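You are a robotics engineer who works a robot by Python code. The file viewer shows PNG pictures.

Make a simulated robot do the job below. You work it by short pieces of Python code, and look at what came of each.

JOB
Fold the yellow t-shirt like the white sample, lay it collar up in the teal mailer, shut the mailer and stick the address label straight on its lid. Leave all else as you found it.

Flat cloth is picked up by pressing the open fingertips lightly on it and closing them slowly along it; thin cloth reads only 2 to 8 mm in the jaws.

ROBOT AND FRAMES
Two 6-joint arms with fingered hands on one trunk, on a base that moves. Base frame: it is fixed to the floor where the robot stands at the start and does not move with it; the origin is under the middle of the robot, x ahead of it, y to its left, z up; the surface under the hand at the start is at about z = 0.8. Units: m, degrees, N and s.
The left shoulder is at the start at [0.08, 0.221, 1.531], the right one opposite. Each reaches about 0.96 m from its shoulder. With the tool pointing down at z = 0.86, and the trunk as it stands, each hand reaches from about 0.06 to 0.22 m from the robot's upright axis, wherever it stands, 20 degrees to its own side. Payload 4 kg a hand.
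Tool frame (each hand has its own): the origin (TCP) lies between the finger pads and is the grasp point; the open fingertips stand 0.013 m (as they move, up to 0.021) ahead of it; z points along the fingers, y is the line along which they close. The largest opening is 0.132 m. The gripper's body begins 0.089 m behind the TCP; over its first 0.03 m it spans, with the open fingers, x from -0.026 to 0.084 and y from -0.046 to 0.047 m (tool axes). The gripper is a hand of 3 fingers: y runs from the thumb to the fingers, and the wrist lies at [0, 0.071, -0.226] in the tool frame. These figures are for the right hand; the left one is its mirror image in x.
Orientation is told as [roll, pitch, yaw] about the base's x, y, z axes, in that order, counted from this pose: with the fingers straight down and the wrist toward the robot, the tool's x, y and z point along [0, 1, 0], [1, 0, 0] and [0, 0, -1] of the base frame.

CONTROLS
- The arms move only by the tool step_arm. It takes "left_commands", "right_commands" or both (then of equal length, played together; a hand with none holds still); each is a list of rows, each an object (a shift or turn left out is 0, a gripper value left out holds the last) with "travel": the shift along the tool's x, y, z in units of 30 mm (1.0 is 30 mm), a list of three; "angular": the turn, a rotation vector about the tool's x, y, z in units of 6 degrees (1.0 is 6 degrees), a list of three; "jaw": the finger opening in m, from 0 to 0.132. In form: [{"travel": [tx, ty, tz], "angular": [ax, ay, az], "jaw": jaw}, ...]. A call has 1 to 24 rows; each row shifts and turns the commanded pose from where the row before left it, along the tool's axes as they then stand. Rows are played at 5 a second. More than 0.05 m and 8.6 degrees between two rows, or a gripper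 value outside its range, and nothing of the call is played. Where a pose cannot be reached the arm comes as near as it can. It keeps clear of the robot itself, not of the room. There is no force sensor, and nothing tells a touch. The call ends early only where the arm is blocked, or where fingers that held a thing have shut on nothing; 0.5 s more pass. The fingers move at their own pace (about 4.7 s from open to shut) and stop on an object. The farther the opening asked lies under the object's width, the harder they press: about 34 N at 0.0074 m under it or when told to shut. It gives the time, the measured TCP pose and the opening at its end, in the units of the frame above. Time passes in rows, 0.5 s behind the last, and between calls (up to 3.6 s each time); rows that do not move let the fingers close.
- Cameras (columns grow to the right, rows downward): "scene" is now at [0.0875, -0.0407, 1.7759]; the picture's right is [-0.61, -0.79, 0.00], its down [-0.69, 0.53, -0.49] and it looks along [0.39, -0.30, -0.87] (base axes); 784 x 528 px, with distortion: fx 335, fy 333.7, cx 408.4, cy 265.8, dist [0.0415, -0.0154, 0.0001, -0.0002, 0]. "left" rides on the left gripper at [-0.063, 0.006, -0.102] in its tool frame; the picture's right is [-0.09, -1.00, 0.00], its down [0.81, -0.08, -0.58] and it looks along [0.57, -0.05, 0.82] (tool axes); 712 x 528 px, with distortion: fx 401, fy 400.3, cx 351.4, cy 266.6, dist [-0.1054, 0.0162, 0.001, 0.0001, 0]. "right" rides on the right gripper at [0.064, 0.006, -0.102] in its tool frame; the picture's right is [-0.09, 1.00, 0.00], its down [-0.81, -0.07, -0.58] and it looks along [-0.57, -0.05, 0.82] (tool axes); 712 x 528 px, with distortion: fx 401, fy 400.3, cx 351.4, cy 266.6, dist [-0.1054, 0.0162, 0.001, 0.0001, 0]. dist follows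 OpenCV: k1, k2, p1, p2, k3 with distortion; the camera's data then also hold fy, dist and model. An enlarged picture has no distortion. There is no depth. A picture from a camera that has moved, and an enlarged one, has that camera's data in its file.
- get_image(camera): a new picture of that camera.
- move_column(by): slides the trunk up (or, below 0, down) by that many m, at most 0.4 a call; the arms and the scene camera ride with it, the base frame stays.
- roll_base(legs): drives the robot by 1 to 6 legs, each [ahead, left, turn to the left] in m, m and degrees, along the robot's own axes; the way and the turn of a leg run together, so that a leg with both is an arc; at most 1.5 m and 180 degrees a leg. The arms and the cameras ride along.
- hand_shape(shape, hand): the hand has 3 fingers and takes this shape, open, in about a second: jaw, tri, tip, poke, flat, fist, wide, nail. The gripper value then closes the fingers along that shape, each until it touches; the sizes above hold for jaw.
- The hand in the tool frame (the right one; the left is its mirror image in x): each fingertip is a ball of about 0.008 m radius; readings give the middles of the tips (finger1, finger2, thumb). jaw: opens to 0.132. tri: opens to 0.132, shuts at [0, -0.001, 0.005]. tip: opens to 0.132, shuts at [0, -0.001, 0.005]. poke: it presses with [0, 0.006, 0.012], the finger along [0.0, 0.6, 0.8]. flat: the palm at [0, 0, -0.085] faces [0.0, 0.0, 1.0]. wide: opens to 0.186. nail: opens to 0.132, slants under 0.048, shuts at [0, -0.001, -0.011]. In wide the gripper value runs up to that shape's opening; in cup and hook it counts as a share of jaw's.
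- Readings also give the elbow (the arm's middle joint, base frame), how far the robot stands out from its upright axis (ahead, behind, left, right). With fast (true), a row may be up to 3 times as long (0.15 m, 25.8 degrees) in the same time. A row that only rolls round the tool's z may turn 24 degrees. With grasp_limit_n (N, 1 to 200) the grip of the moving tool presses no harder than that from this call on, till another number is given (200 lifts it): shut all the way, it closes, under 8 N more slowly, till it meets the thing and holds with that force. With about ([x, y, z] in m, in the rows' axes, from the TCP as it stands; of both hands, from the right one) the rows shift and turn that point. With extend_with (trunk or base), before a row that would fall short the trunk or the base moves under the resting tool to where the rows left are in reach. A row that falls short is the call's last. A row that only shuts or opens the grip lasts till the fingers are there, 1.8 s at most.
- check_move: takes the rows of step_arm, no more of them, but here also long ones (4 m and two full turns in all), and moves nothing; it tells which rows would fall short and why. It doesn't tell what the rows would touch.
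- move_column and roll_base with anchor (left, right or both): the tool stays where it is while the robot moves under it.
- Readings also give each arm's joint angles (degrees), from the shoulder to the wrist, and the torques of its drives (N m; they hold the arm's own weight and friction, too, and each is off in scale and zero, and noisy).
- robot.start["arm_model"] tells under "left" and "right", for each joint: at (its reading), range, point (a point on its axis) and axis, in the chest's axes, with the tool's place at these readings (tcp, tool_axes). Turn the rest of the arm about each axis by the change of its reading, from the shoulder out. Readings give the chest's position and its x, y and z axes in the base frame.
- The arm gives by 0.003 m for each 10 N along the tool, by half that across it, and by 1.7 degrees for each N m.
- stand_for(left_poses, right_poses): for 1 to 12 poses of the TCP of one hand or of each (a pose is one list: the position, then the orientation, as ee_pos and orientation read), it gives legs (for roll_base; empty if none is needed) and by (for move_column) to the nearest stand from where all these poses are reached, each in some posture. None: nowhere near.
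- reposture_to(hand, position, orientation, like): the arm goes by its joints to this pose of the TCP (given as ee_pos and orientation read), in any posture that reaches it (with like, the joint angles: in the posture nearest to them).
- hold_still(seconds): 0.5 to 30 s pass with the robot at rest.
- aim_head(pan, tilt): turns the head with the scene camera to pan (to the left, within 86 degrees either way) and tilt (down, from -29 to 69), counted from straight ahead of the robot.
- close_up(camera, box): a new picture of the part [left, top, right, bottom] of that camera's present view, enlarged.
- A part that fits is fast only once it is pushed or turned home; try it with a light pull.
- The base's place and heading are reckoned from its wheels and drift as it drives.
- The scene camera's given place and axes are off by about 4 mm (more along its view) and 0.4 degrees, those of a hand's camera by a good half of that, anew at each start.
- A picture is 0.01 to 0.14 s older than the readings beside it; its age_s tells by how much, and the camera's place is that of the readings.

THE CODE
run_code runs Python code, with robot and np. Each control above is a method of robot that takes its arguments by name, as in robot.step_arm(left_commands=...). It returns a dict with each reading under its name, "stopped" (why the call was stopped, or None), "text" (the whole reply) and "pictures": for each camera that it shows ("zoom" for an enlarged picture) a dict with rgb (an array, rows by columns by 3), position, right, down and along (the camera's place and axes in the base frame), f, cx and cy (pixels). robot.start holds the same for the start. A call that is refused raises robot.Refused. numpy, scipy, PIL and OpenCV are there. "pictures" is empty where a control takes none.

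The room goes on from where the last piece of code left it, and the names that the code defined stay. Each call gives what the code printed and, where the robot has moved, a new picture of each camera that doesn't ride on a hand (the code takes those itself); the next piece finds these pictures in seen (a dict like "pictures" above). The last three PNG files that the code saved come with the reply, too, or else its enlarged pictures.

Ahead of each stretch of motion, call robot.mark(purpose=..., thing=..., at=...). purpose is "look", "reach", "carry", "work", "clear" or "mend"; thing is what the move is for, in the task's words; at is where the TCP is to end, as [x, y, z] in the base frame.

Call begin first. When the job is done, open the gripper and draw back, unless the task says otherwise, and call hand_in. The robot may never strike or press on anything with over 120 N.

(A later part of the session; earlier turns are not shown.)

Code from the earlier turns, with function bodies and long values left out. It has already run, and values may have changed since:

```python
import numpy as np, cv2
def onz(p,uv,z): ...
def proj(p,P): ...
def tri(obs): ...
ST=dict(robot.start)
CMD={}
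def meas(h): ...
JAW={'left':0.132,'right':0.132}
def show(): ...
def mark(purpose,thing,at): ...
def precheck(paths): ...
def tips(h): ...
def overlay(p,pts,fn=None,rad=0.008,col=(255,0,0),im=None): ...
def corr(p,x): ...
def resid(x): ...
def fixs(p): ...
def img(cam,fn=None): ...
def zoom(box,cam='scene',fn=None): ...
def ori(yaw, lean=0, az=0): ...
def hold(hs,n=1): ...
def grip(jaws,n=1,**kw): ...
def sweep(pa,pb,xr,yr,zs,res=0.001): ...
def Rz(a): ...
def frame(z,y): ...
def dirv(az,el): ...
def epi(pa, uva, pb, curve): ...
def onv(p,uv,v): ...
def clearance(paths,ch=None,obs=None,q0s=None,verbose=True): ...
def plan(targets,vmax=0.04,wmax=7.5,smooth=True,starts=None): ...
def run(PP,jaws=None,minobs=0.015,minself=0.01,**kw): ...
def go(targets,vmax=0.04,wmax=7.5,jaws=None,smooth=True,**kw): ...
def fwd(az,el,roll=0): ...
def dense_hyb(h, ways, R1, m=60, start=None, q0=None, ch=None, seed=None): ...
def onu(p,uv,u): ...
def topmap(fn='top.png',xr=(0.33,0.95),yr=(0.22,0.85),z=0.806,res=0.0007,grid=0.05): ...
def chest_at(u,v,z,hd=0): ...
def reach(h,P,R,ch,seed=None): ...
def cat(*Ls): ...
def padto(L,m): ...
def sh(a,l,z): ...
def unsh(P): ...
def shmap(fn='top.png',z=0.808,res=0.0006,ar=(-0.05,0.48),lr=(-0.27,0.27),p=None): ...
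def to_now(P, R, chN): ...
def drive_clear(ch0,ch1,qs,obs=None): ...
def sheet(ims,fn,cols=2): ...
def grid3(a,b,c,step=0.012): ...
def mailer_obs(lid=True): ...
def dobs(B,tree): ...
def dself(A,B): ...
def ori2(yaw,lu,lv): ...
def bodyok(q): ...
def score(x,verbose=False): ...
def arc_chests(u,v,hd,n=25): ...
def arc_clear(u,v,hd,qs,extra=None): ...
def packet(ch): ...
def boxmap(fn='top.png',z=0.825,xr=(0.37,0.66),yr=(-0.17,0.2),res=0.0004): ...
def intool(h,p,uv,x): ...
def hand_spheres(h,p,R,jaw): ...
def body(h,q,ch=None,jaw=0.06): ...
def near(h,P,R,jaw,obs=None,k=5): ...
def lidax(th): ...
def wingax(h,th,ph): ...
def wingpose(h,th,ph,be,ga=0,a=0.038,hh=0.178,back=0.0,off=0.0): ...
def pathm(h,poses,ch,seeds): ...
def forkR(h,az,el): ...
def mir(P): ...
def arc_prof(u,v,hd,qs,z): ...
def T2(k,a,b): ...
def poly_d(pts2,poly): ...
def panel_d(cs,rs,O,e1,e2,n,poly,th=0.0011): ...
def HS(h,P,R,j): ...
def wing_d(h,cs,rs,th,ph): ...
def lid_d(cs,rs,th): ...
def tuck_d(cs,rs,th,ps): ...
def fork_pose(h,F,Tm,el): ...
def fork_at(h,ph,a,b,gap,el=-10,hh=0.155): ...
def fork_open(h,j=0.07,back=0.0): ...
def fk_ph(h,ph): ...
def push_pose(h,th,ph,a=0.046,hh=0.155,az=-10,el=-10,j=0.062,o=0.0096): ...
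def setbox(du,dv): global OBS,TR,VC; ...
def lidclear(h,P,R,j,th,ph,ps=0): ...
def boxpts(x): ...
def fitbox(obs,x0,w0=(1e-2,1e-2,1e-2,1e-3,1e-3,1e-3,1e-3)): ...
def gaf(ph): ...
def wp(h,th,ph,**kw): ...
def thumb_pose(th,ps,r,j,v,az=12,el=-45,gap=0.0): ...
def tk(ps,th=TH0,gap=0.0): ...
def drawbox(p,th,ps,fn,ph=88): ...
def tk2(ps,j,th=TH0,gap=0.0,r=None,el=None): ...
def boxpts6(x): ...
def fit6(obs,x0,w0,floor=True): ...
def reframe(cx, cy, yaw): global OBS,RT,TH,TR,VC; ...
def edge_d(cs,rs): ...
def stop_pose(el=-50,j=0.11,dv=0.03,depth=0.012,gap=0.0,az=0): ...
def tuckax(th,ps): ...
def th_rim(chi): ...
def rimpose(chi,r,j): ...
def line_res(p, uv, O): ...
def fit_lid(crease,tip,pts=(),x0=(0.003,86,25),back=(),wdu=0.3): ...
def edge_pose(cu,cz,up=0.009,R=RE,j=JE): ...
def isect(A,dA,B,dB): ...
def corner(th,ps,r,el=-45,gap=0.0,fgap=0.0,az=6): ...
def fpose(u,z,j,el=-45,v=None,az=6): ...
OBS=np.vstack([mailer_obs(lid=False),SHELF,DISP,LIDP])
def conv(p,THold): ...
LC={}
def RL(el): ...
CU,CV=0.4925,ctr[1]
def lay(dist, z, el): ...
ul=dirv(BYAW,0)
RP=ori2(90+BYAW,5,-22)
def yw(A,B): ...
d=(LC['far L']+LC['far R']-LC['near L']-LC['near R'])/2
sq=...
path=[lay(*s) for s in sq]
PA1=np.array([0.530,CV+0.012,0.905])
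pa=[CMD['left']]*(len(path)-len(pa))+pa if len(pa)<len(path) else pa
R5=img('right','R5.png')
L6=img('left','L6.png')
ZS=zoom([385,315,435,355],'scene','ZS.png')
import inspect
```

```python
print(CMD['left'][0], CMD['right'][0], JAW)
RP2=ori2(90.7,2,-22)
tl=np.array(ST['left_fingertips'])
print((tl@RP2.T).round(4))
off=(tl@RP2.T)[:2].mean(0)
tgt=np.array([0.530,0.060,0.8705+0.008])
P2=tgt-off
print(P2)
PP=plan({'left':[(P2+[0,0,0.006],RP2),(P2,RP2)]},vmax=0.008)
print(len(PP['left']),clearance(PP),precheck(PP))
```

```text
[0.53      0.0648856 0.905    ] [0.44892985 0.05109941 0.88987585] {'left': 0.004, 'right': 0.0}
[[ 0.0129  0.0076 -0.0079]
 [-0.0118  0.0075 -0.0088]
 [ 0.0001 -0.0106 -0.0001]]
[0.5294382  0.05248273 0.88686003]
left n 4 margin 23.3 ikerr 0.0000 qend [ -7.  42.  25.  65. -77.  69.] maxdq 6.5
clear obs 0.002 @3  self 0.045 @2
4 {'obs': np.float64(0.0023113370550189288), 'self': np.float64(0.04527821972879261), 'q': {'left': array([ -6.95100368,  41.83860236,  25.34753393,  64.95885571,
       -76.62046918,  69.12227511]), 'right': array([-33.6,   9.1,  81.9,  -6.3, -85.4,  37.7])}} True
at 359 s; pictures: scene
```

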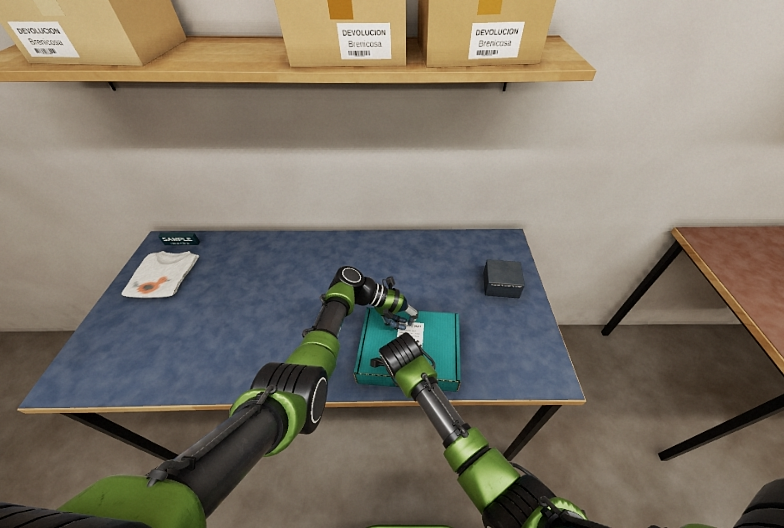

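```python
RP2=ori2(90.7,3,-22)
off=(tl@RP2.T)[:2].mean(0)
tgt=np.array([0.528,0.060,0.8695+0.008])
P2=tgt-off
mark('work','address label',P2)
PP=plan({'left':[(P2+[0,0,0.005],RP2),(P2,RP2)]},vmax=0.006)
run(PP,minobs=-0.004)
show(); print(tips('left'))
print([k for k in ST if 'torq' in k], ST.get('left_joint_torques'))
a=img('left'); b=img('right'); sheet([a,b],'s.png')
```

```text
left n 5 margin 28.0 ikerr 0.0000 qend [ -7.  39.  30.  65. -77.  70.] maxdq 3.9
clear obs 0.002 @4  self 0.043 @3
left [0.5276 0.0535 0.8863] [-2.8 21.9 90. ] gap 0.0041 q [ -6.9  38.2  32.3  64.3 -77.6  71.4] err [0.2 1.  0.5]
right [0.4484 0.0521 0.8899] [ -2.6 -48.    3.3] gap 0.0 q [-33.6   9.1  81.8  -6.3 -85.4  37.8] err [-0.5  1.   0. ]
t 360.2 chest [-0.113 -0.009  1.491] stopped None
[[0.53947549 0.06043967 0.87885784]
 [0.51615446 0.05899593 0.87928799]
 [0.5276505  0.04289382 0.88615116]]
['left_joint torques', 'right_joint torques'] None
at 360 s; pictures: scene, s.png
```

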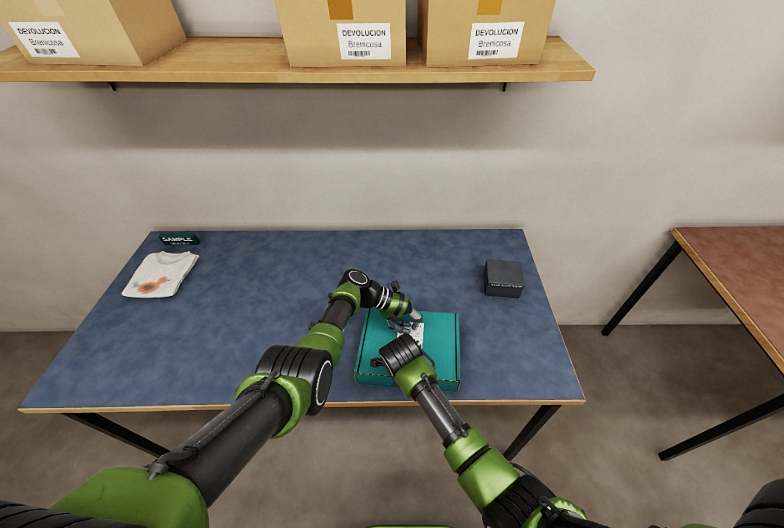

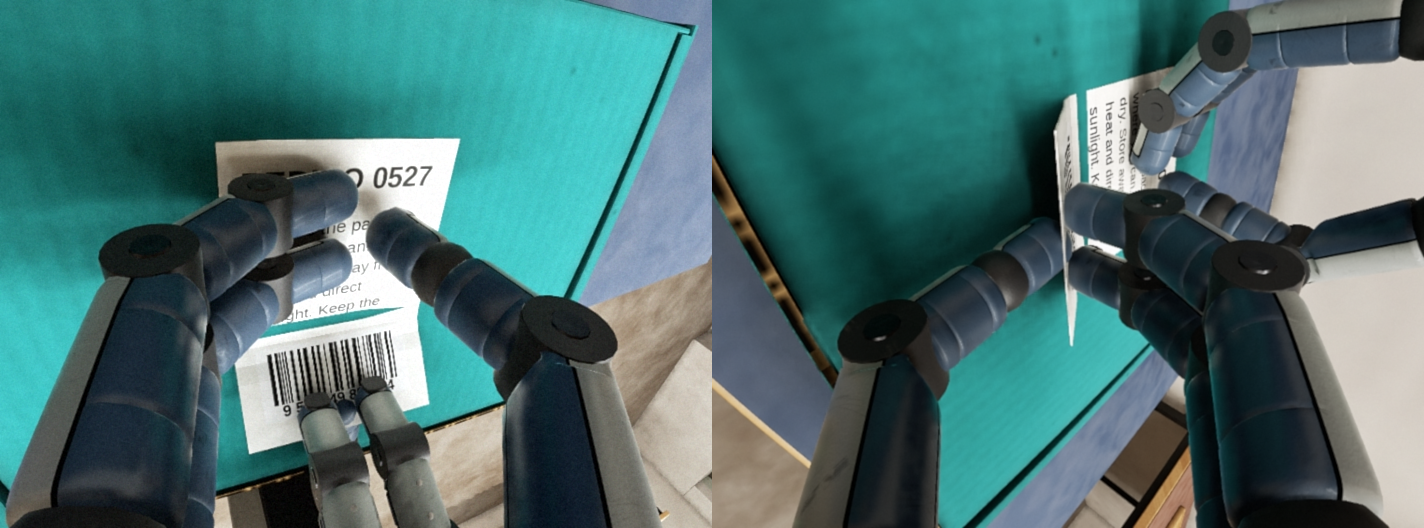

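```python
print(tl); print(np.array(ST['left_fingertips'])); print(ST['left_joint torques'])
zoom([150,100,500,360],'left','z1.png')
zoom([330,40,620,255],'right','z2.png')
```

```text
[[-0.0128  0.0099  0.0049]
 [ 0.0119  0.0103  0.005 ]
 [ 0.0001 -0.0098  0.0041]]
[[-0.0117  0.0092  0.0049]
 [ 0.0116  0.0077  0.0039]
 [ 0.0001 -0.0098  0.0041]]
[-0.06, 20.84, -0.03, 5.57, 0.42, 0.19, -0.3]
at 360 s; pictures: z1.png, z2.png
```

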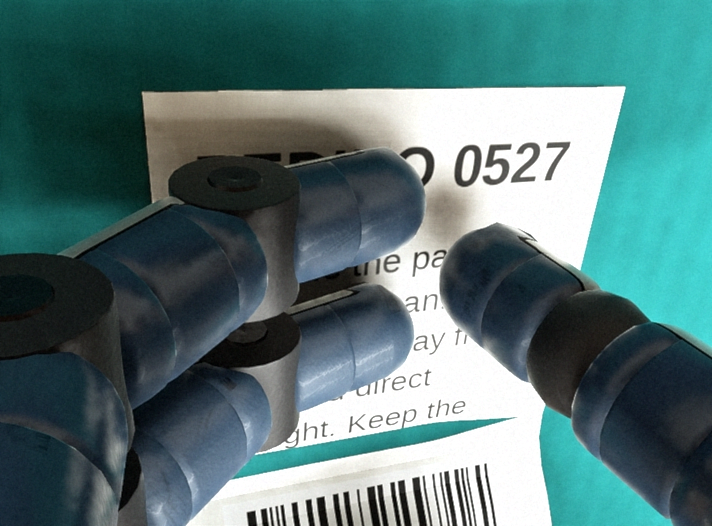

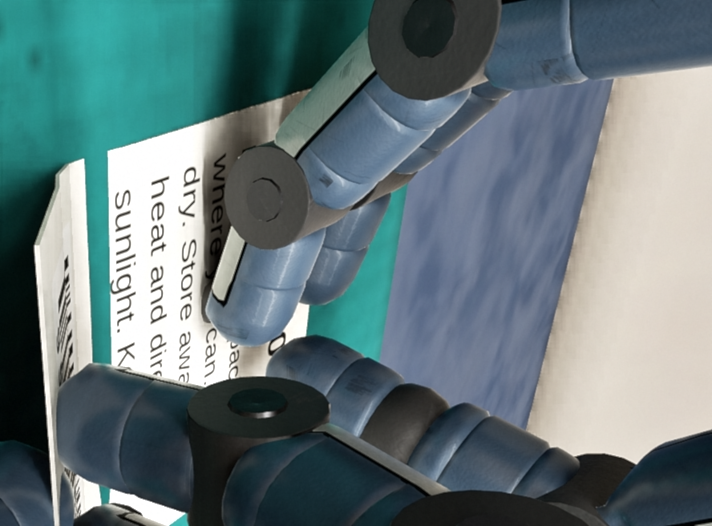

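```python
PL1=P2+[0,0,-0.0015]
pr,Rr=CMD['right']
yv=Rr[:,1]
print(yv, ul)
pr1=pr+yv*0.004+[0,0,0.0005]
pr2=pr+yv*0.008+[0,0,0.001]
pr3=pr2-ul*0.014+[0,0,0.001]
pr4=pr2-ul*0.032+[0,0,0.004]
PP={'left':[(PL1,RP2)]*8,'right':[(pr,Rr),(pr,Rr),(pr1,Rr),(pr2,Rr),(pr2,Rr),(pr2*0.5+pr3*0.5,Rr),(pr3*0.75+pr4*0.25,Rr),(pr4,Rr)]}
mark('clear','address label',pr4)
run(PP,jaws={'right':[0.0,0.016]},minobs=-0.006)
show(); print(tips('left')); print(np.array(ST['left_fingertips'])); print(tips('right'));print(ST['left_joint torques'])
a=img('left'); b=img('right'); sheet([a,b],'s.png')
```

```text
[0.66854012 0.0381024  0.74269935] [0.99992537 0.012217   0.        ]
left n 8 margin 26.2 ikerr 0.0000 qend [ -7.  40.  28.  65. -76.  69.] maxdq 0.0
right n 8 margin 26.8 ikerr 0.0000 qend [-35.   6.  87.  -6. -88.  39.] maxdq 2.4
clear obs 0.001 @0  self 0.038 @3
left [0.5275 0.0523 0.8872] [-2.7 21.9 90.1] gap 0.0043 q [ -7.   38.4  32.   64.4 -77.5  71.4] err [ 0.2 -0.1  2.9]
right [0.4231 0.0527 0.9001] [ -2.5 -48.    3.2] gap 0.0148 q [-35.9   6.1  87.3  -6.5 -88.2  39.7] err [ 0.8  1.7 -0.7]
t 363.9 chest [-0.114 -0.009  1.491] stopped None
[[0.53882465 0.06016624 0.87978464]
 [0.51558696 0.05815653 0.87863969]
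 [0.52765041 0.0417278  0.887051  ]]
[[-0.0111  0.01    0.0045]
 [ 0.0122  0.0086  0.0052]
 [ 0.0001 -0.0098  0.0041]]
[[0.43822743 0.06483489 0.90794096]
 [0.43792456 0.04093837 0.90887607]
 [0.41347914 0.05164449 0.88389007]]
[1.44, 18.13, -0.06, 5.21, -0.36, 0.51, -0.38]
at 364 s; pictures: scene, s.png
```

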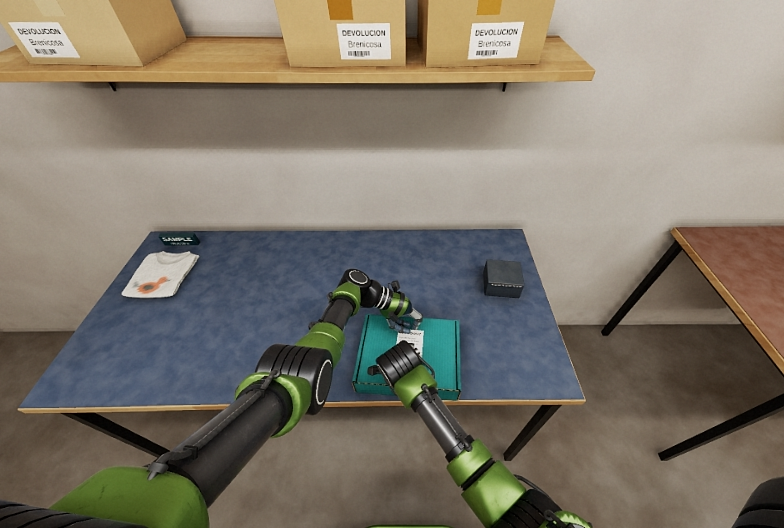

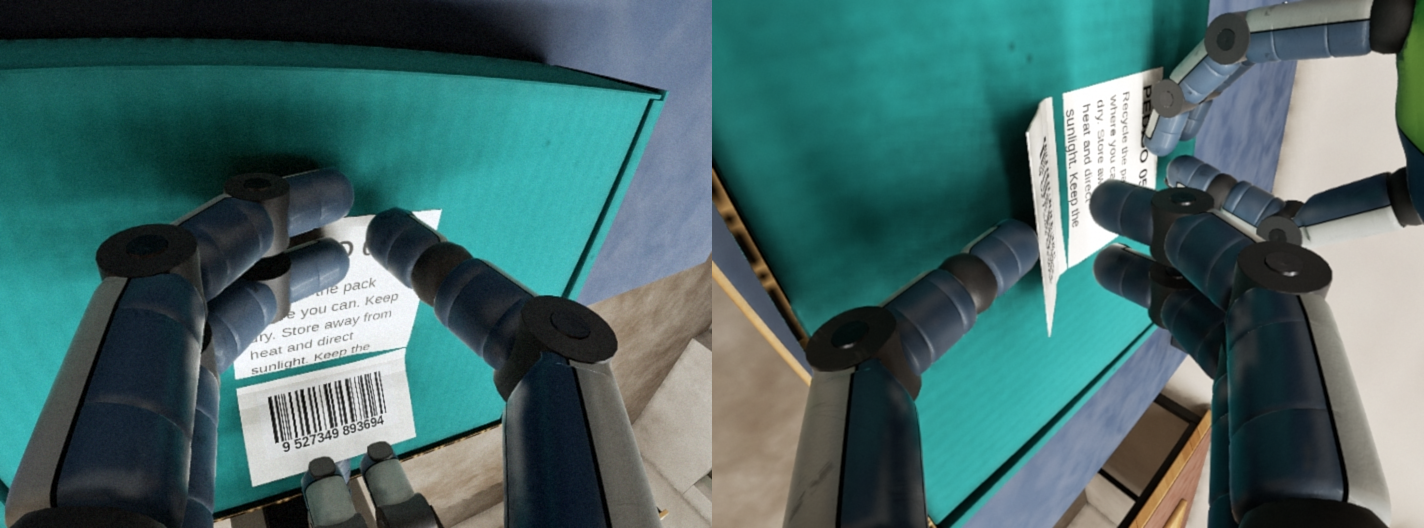

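```python
zs=zoom([345,308,470,402],'scene','z1.png')
zr=zoom([180,60,520,380],'right','z2.png')
zl=zoom([200,320,480,528],'left','z3.png')
print(ST['right_joint torques'])
```

```text
[0.15, 11.46, 1.24, 3.72, -0.28, 0.62, 0.26]
at 364 s; pictures: z1.png, z2.png, z3.png
```

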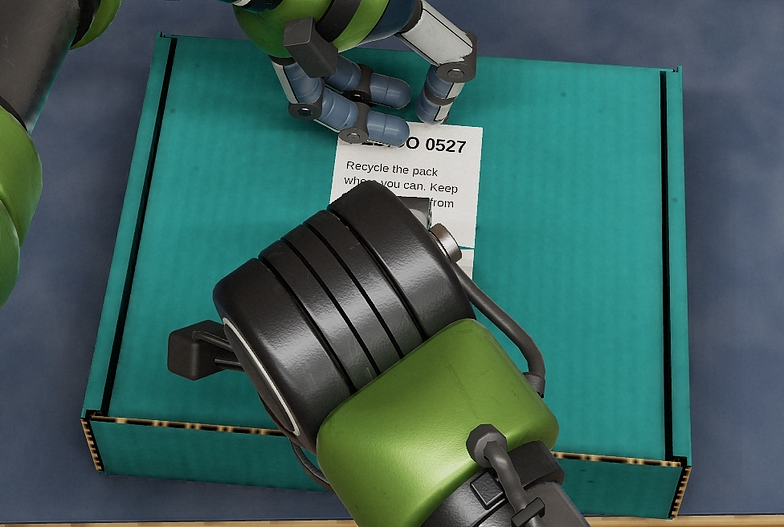

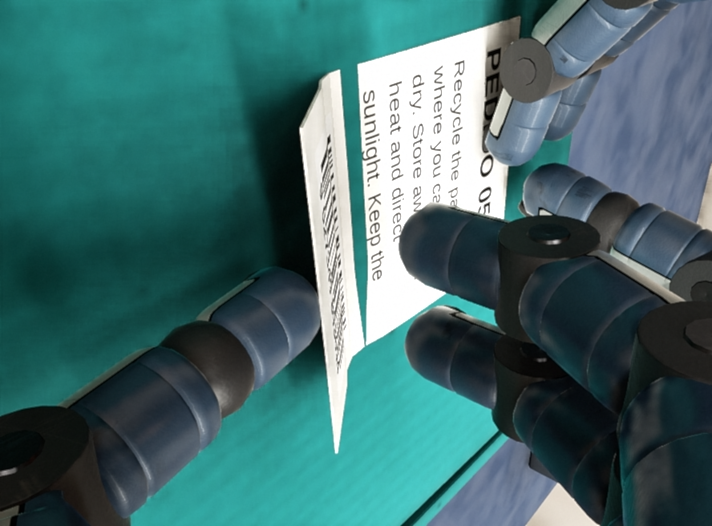

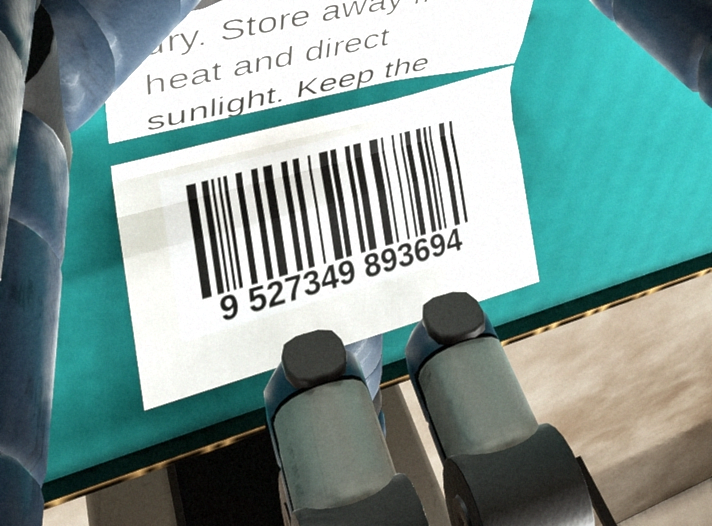

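```python
A,e=tri([(zl,(144,410)),(zr,(300,130))]); print('near-left',A,e)
B,e=tri([(zl,(539,283)),(zr,(336,455))]); print('near-right',B,e)
C,e=tri([(zl,(111,167)),(zr,(340,70))]); print('bend-left',C,e)
D,e=tri([(zs,(338,122)),(zr,(519,18))]); print('far-left?',D,e)
print('box corners',[onz(zs,uv,0.868).round(4) for uv in [(158,34),(683,66),(692,466),(81,418)]])
print('bottom',[onz(zs,uv,0.8025).round(4) for uv in [(97,471),(676,518)]])
print('label far right',onz(zs,(483,127),0.870))
print(tips('right'))
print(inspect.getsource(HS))
p,R=meas('right')
S=HS('right',p,R,0.0148)
print(type(S), [np.shape(x) for x in S] if isinstance(S,tuple) else np.shape(S))
```

```text
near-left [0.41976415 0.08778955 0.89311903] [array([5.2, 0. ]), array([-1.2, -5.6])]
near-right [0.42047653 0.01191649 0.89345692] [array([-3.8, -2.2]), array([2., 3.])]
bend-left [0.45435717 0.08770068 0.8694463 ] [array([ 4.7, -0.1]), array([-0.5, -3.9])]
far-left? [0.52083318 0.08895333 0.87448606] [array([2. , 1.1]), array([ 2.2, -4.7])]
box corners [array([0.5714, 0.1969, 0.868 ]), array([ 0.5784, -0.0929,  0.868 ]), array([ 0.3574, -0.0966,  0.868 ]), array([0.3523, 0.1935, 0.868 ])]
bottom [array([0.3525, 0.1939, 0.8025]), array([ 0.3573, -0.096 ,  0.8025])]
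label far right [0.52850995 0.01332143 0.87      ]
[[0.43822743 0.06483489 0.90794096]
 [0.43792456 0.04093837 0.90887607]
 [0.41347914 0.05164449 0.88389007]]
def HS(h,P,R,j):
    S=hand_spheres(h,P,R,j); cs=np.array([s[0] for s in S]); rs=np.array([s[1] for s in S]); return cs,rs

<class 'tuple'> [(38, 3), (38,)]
at 364 s; pictures: none, as the robot has not moved
```

```python
cs,rs=S
i=np.argsort(cs[:,2]-rs)[:8]
for k in i: print(cs[k].round(4),rs[k],(cs[k,2]-rs[k]).round(4))
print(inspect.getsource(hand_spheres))
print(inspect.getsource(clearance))
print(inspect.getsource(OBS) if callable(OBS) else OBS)
```

```text
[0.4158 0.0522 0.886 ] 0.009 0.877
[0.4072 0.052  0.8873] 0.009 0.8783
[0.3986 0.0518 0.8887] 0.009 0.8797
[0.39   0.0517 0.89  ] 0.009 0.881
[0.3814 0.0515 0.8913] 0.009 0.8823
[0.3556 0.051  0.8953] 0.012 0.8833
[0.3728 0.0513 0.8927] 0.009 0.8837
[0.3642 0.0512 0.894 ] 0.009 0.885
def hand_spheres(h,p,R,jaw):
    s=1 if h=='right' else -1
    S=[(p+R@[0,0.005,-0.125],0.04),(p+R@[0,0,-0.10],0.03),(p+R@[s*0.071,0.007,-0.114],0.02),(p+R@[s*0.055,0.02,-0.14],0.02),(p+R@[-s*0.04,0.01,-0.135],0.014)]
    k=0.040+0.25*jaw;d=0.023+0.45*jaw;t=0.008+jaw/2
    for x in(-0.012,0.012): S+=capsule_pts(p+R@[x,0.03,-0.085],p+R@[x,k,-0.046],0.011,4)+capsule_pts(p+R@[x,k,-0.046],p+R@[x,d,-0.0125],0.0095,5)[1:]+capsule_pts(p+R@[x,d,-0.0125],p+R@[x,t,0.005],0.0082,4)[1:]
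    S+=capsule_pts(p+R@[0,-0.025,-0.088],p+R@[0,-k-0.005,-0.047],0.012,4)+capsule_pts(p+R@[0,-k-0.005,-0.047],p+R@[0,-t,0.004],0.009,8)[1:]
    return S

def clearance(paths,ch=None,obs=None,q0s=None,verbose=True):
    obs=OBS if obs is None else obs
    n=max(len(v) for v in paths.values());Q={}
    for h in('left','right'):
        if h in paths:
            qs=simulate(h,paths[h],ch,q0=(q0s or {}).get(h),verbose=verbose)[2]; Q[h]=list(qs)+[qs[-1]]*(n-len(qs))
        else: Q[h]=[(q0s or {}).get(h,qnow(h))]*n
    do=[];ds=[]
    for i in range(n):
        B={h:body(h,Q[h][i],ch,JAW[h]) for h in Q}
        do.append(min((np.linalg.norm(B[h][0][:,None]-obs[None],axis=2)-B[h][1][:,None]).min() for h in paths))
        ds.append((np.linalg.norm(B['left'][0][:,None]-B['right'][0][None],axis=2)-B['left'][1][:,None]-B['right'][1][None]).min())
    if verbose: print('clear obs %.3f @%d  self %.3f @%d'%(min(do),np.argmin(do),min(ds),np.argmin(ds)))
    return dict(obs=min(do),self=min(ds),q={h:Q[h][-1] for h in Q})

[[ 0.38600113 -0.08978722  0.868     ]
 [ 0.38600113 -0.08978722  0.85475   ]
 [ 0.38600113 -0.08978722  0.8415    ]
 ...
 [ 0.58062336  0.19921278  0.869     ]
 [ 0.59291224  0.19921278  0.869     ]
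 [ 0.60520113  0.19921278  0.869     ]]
at 364 s; pictures: none, as the robot has not moved
```

```python
pr5=pr4-ul*0.008+[0,0,0.004]
mark('clear','address label',pr5)
PP={'right':[(pr4*0.5+pr5*0.5,Rr),(pr5,Rr)]}
run(PP,minobs=-0.006)
show(); print(tips('left')); print(tips('right'))
zs=zoom([345,308,470,402],'scene')
zr=zoom([180,60,520,380],'right')
zl=zoom([200,320,480,528],'left')
sheet([zs,zr,zl],'s.png')
```

```text
right n 2 margin 25.9 ikerr 0.0000 qend [-36.   5.  89.  -6. -89.  40.] maxdq 0.9
clear obs 0.011 @0  self 0.043 @1
left [0.5275 0.0523 0.8874] [-2.6 21.9 90.1] gap 0.0041 q [ -7.   38.5  32.   64.4 -77.5  71.4] err [ 0.2 -0.1  3.1]
right [0.4151 0.0527 0.9039] [ -2.5 -48.    3.2] gap 0.0148 q [-36.6   5.   89.1  -6.5 -89.   40.3] err [ 0.8  1.8 -0.9]
t 364.6 chest [-0.114 -0.009  1.491] stopped None
[[0.54034195 0.06098398 0.87906307]
 [0.51623167 0.06027551 0.87901401]
 [0.52764325 0.04172773 0.88725086]]
[[0.43025195 0.06479331 0.91174096]
 [0.42994908 0.04089679 0.91267607]
 [0.40550366 0.05160291 0.88769007]]
at 365 s; pictures: scene, s.png
```

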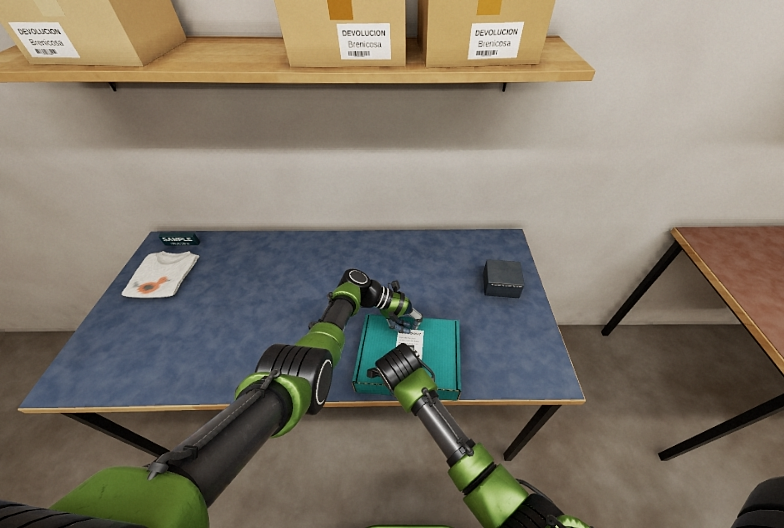

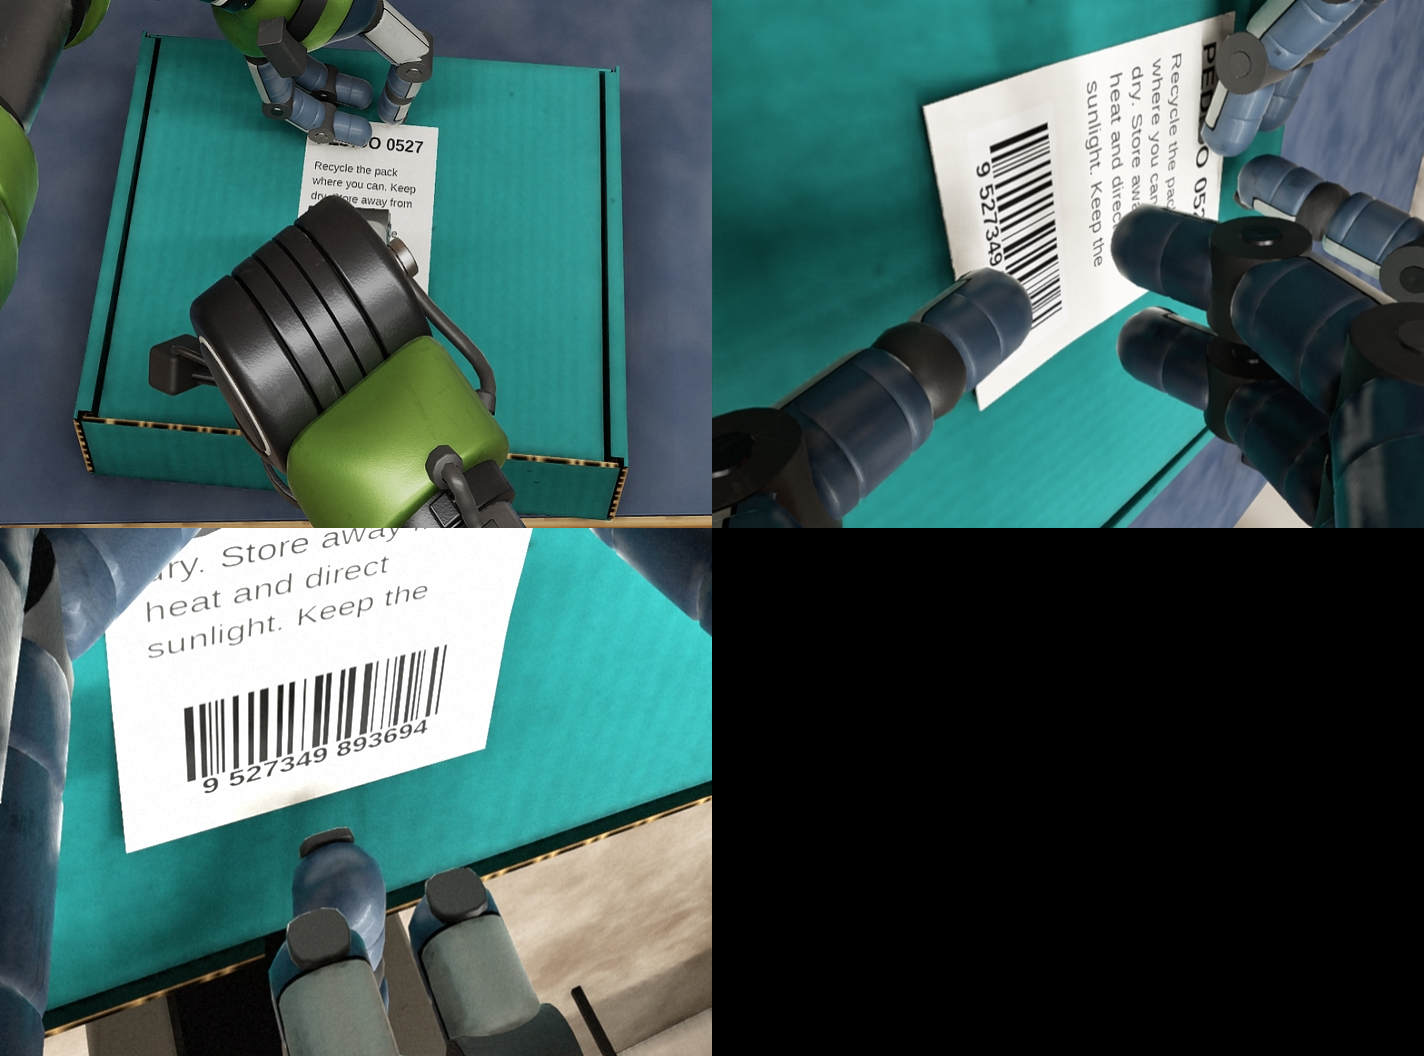

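```python
cn=np.array([onz(zs,uv,0.868) for uv in [(158,34),(683,66),(692,466),(81,418)]]); print(cn.round(4))
A,e=tri([(zl,(126,324)),(zr,(211,105))]); print('near-left',A,e)
B,e=tri([(zl,(485,221)),(zr,(268,410))]); print('near-right',B,e)
OBS_old=OBS.copy()
m=(OBS[:,0]<0.66)&(OBS[:,1]>-0.13)&(OBS[:,1]<0.24)&(OBS[:,2]>0.8035)
print(m.sum(),len(OBS),OBS[~m].min(0),OBS[~m].max(0),OBS[m].min(0),OBS[m].max(0))
OBS=OBS.copy(); OBS[m]+=[-0.0275,-0.003,0]
RW=RL(-50)
tr=np.array([[0.012,0.009,0.005],[-0.012,0.009,0.005],[0,-0.009,0.004]])
print((tr@RW.T).round(4))
offr=(tr@RW.T)[:2].mean(0)
PW=np.array([0.3547-0.008-0.001,0.055,0.842])-offr
print(PW)
PPr=plan({'right':[(np.array([0.370,0.053,0.905]),RL(-45)),(np.array([0.325,0.054,0.885]),RL(-48)),(PW+[-0.008,0,0.008],RW),(PW,RW)]},vmax=0.022)
print(len(PPr['right']),clearance(PPr)['obs'],precheck(PPr))
for P,R in PPr['right']: print(P.round(4), near('right',P,R,0.004))
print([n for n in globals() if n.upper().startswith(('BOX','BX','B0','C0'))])
```

```text
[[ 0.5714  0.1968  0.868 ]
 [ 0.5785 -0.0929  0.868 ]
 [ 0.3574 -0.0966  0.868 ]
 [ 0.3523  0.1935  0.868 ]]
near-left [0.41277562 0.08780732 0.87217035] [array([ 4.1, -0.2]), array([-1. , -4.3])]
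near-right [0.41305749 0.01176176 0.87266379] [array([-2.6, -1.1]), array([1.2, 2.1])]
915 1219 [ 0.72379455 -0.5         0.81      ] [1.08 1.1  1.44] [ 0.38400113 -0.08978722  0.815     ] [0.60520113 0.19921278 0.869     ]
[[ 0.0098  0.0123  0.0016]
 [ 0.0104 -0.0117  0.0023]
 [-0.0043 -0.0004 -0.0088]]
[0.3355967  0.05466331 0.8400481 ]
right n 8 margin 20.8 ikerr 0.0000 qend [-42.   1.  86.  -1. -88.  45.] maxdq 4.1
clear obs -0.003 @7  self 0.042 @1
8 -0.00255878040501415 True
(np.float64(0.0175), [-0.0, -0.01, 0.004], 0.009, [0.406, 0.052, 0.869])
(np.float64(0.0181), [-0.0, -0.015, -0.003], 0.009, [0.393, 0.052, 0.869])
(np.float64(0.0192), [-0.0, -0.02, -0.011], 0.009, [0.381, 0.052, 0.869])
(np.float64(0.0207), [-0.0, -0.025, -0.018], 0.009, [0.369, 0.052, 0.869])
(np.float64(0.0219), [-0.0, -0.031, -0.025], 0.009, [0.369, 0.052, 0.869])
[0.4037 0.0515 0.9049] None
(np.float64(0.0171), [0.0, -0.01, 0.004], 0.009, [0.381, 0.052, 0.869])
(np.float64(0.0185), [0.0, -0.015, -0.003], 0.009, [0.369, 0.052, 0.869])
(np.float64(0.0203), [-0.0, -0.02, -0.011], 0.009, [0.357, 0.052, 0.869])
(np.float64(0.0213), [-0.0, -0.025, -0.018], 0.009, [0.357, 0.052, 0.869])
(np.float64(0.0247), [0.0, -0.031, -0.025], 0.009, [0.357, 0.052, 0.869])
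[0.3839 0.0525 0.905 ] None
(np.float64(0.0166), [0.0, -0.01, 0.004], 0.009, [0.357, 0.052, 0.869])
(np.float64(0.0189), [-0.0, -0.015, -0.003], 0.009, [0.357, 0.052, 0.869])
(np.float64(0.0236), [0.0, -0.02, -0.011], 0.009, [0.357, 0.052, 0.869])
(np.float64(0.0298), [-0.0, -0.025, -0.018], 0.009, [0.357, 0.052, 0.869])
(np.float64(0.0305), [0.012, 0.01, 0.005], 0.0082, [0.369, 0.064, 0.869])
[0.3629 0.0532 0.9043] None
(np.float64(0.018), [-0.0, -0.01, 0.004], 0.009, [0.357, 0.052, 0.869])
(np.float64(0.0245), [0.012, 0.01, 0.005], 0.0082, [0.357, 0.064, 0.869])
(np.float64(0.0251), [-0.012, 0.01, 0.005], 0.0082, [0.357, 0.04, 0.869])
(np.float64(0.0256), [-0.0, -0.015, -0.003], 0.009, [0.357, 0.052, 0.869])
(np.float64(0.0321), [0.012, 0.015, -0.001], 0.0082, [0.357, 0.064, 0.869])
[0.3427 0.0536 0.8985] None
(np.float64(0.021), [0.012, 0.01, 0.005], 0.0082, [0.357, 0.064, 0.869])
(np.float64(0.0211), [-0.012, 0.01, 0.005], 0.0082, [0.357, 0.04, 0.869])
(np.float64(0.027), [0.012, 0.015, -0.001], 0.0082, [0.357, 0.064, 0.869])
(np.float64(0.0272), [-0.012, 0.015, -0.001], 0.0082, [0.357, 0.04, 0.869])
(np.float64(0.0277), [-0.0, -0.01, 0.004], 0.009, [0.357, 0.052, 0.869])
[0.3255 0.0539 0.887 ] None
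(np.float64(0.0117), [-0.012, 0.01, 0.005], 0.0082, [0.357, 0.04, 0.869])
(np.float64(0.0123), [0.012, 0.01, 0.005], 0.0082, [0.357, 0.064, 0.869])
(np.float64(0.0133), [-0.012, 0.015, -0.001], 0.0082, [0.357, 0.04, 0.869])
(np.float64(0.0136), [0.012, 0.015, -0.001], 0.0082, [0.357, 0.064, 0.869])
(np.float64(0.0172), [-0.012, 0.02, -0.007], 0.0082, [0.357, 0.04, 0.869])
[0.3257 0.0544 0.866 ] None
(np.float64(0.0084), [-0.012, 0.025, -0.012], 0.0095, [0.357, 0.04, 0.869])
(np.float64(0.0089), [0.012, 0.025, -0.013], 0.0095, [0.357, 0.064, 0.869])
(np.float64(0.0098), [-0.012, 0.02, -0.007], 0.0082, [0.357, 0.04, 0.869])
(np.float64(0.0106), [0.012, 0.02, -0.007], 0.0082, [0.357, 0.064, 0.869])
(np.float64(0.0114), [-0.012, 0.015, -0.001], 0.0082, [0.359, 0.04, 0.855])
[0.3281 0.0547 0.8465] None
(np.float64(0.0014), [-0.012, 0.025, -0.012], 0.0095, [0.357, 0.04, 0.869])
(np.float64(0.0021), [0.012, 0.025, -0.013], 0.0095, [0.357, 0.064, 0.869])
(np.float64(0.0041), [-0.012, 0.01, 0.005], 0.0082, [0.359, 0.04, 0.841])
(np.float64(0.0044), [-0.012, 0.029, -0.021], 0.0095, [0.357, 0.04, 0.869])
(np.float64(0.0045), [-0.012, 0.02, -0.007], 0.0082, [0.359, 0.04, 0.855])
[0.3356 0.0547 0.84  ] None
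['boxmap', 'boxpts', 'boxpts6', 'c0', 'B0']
at 365 s; pictures: scene
```

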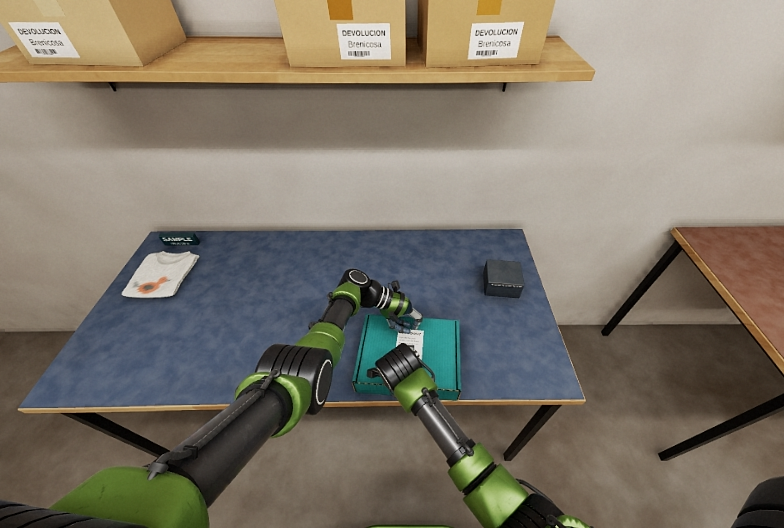

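```python
RW=Rr
offr=(tr@RW.T)[:2].mean(0)
PW=np.array([0.3547-0.008-0.0005,0.052,0.838])-offr
print(PW)
PPr=plan({'right':[(np.array([0.368,0.052,0.905]),RW),(np.array([0.324,0.052,0.885]),RW),(PW+[-0.008,0,0.008],RW),(PW,RW)]},vmax=0.024)
n=len(PPr['right'])
mark('reach','teal mailer',PW)
run(PPr,jaws={'right':[0.002]},minobs=-0.004)
show(); print(tips('right')); print(tips('left'))
zs=zoom([345,308,470,408],'scene')
a=img('right')
sheet([zs,a],'s.png')
PL_c=PL1+[0,-0.010,0.0008]
end=PL_c+np.array([0.428-0.528,-0.0017,0])
PPl=plan({'left':[(PL_c+[-0.010,0,0],RP2),(end,RP2)]},vmax=0.012,smooth=False)
print(len(PPl['left']),clearance(PPl)['self'],precheck(PPl))
```

```text
[0.33646668 0.05166783 0.83466052]
right n 8 margin 24.4 ikerr 0.0000 qend [-44.  -2.  85.  -7. -79.  49.] maxdq 4.3
clear obs -0.001 @7  self 0.043 @0
left [0.5278 0.0526 0.8878] [-2.7 21.9 90.1] gap 0.0035 q [ -7.   38.6  31.7  64.4 -77.5  71.3] err [0.5 0.2 3.5]
right [0.3362 0.0535 0.8341] [ -2.6 -48.1   3.2] gap 0.0 q [-45.1  -1.9  85.2  -7.4 -79.3  50.1] err [-0.3  1.8 -0.6]
t 366.7 chest [-0.114 -0.009  1.491] stopped None
[[0.34206306 0.06548808 0.8337223 ]
 [0.34306151 0.04119466 0.83377589]
 [0.33609188 0.05297048 0.82787553]]
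[[0.54064421 0.061281   0.87948383]
 [0.51585684 0.05900257 0.87955389]
 [0.52794481 0.04201646 0.887651  ]]
left n 11 margin 28.0 ikerr 0.0000 qend [ -9.  16.  68.  63. -82.  84.] maxdq 6.2
clear obs -0.001 @1  self 0.043 @8
11 0.04278209311618474 True
at 367 s; pictures: scene, s.png
```

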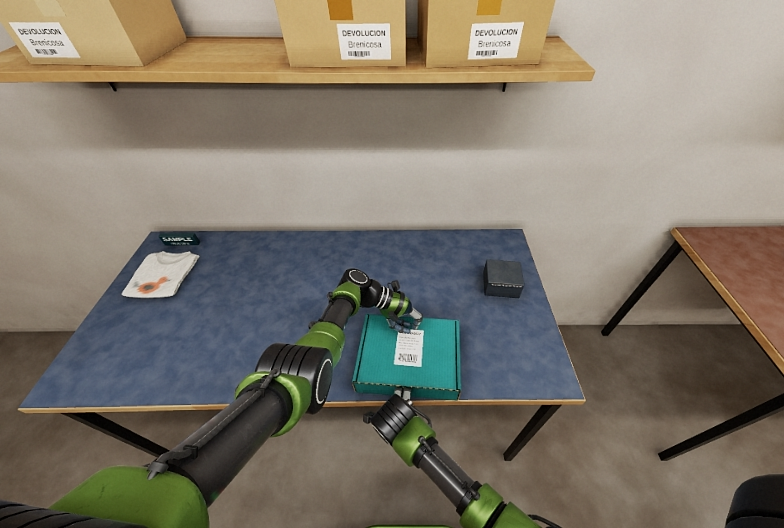

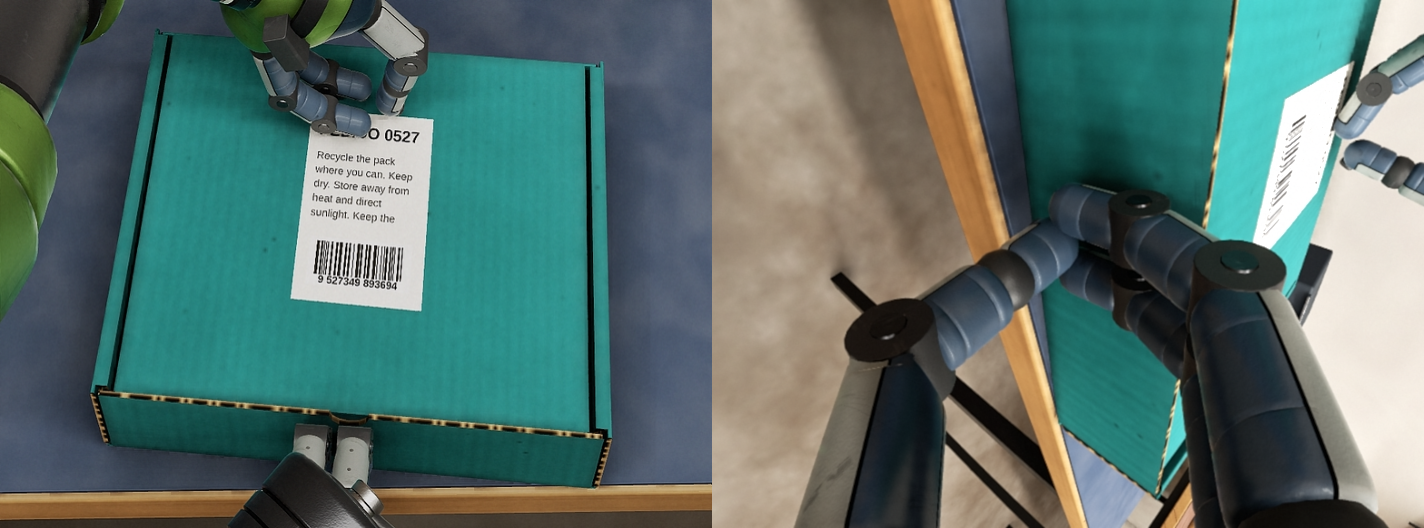

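```python
mark('work','address label',end)
PPl=plan({'left':[(PL_c+[-0.012,0,0],RP2),(end,RP2)]},vmax=0.012,smooth=False)
run(PPl,minobs=-0.004)
show(); print(tips('left')); print(np.array(ST['left_fingertips'])); print(tips('right')); print(ST['left_joint torques'])
zs=zoom([345,308,470,408],'scene')
a=img('right'); b=img('left')
sheet([zs,a,b],'s.png')
```

```text
left n 11 margin 28.3 ikerr 0.0000 qend [ -9.  16.  68.  63. -82.  84.] maxdq 5.9
clear obs -0.001 @1  self 0.043 @8
left [0.4276 0.041  0.8867] [-2.9 21.9 90.1] gap 0.0038 q [ -8.7  15.2  69.5  62.4 -82.2  85. ] err [0.3 0.3 1.6]
right [0.3365 0.0534 0.834 ] [ -2.6 -48.1   3.2] gap 0.0 q [-45.   -1.9  85.2  -7.4 -79.3  50.1] err [ 0.1  1.8 -0.7]
t 370.3 chest [-0.114 -0.009  1.491] stopped None
[[0.43974172 0.04867903 0.87911812]
 [0.41552875 0.04851072 0.87665973]
 [0.42775353 0.03041401 0.88655133]]
[[-0.0119  0.0099  0.0048]
 [ 0.0124  0.0107  0.0059]
 [ 0.0001 -0.0098  0.0041]]
[[0.34242302 0.06546739 0.8336223 ]
 [0.34342148 0.04117397 0.83367589]
 [0.33645184 0.05294979 0.82777553]]
[-0.23, 12.17, 0.09, 5.92, 0.4, -0.26, 0.04]
at 371 s; pictures: scene, s.png
```

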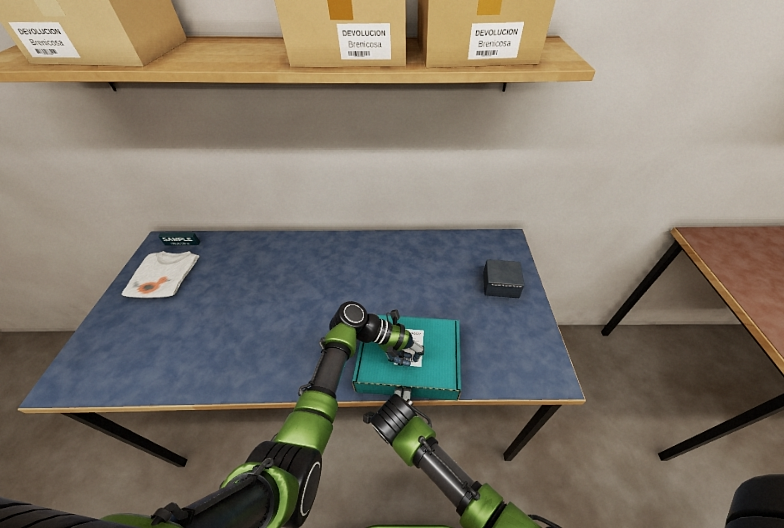

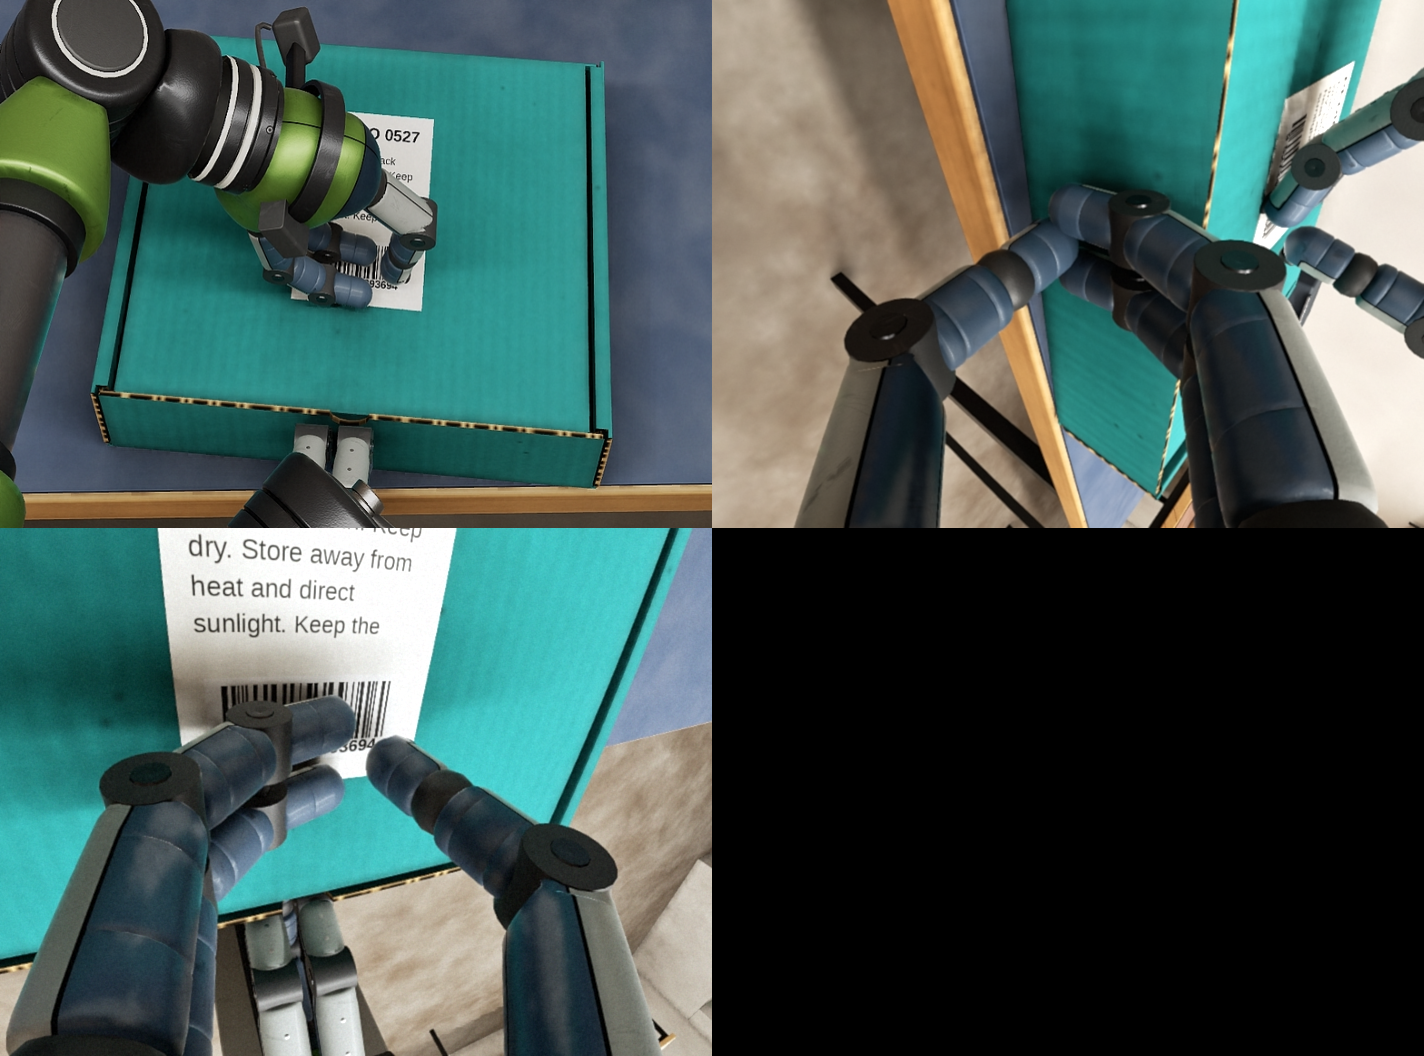

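```python
zr=zoom([520,100,690,270],'right','z1.png')
zl=zoom([190,140,450,333],'left','z2.png')
print(tips('left'))
for i in range(3):
    print(proj(zr,tips('left')[i]),proj(zl,tips('left')[i]))
print(proj(zr,[[0.4155,0.0485,0.870],[0.4155,0.0485,0.872],[0.413,0.0878,0.870],[0.413,0.0878,0.872]]))
```

```text
[[0.43974172 0.04867903 0.87911812]
 [0.41552875 0.04851072 0.87665973]
 [0.42775353 0.03041401 0.88655133]]
[[322.73514694 278.18907899]] [[373.44522936 155.10311738]]
[[247.67708741 338.01919696]] [[356.48319899 332.59923136]]
[[315.53852301 441.99205117]] [[537.8098012  267.43046474]]
[[193.42511396 324.96829626]
 [209.39580212 328.86338064]
 [276.00892469   8.75249513]
 [295.88892181  10.48678694]]
at 373 s; pictures: z1.png, z2.png
```

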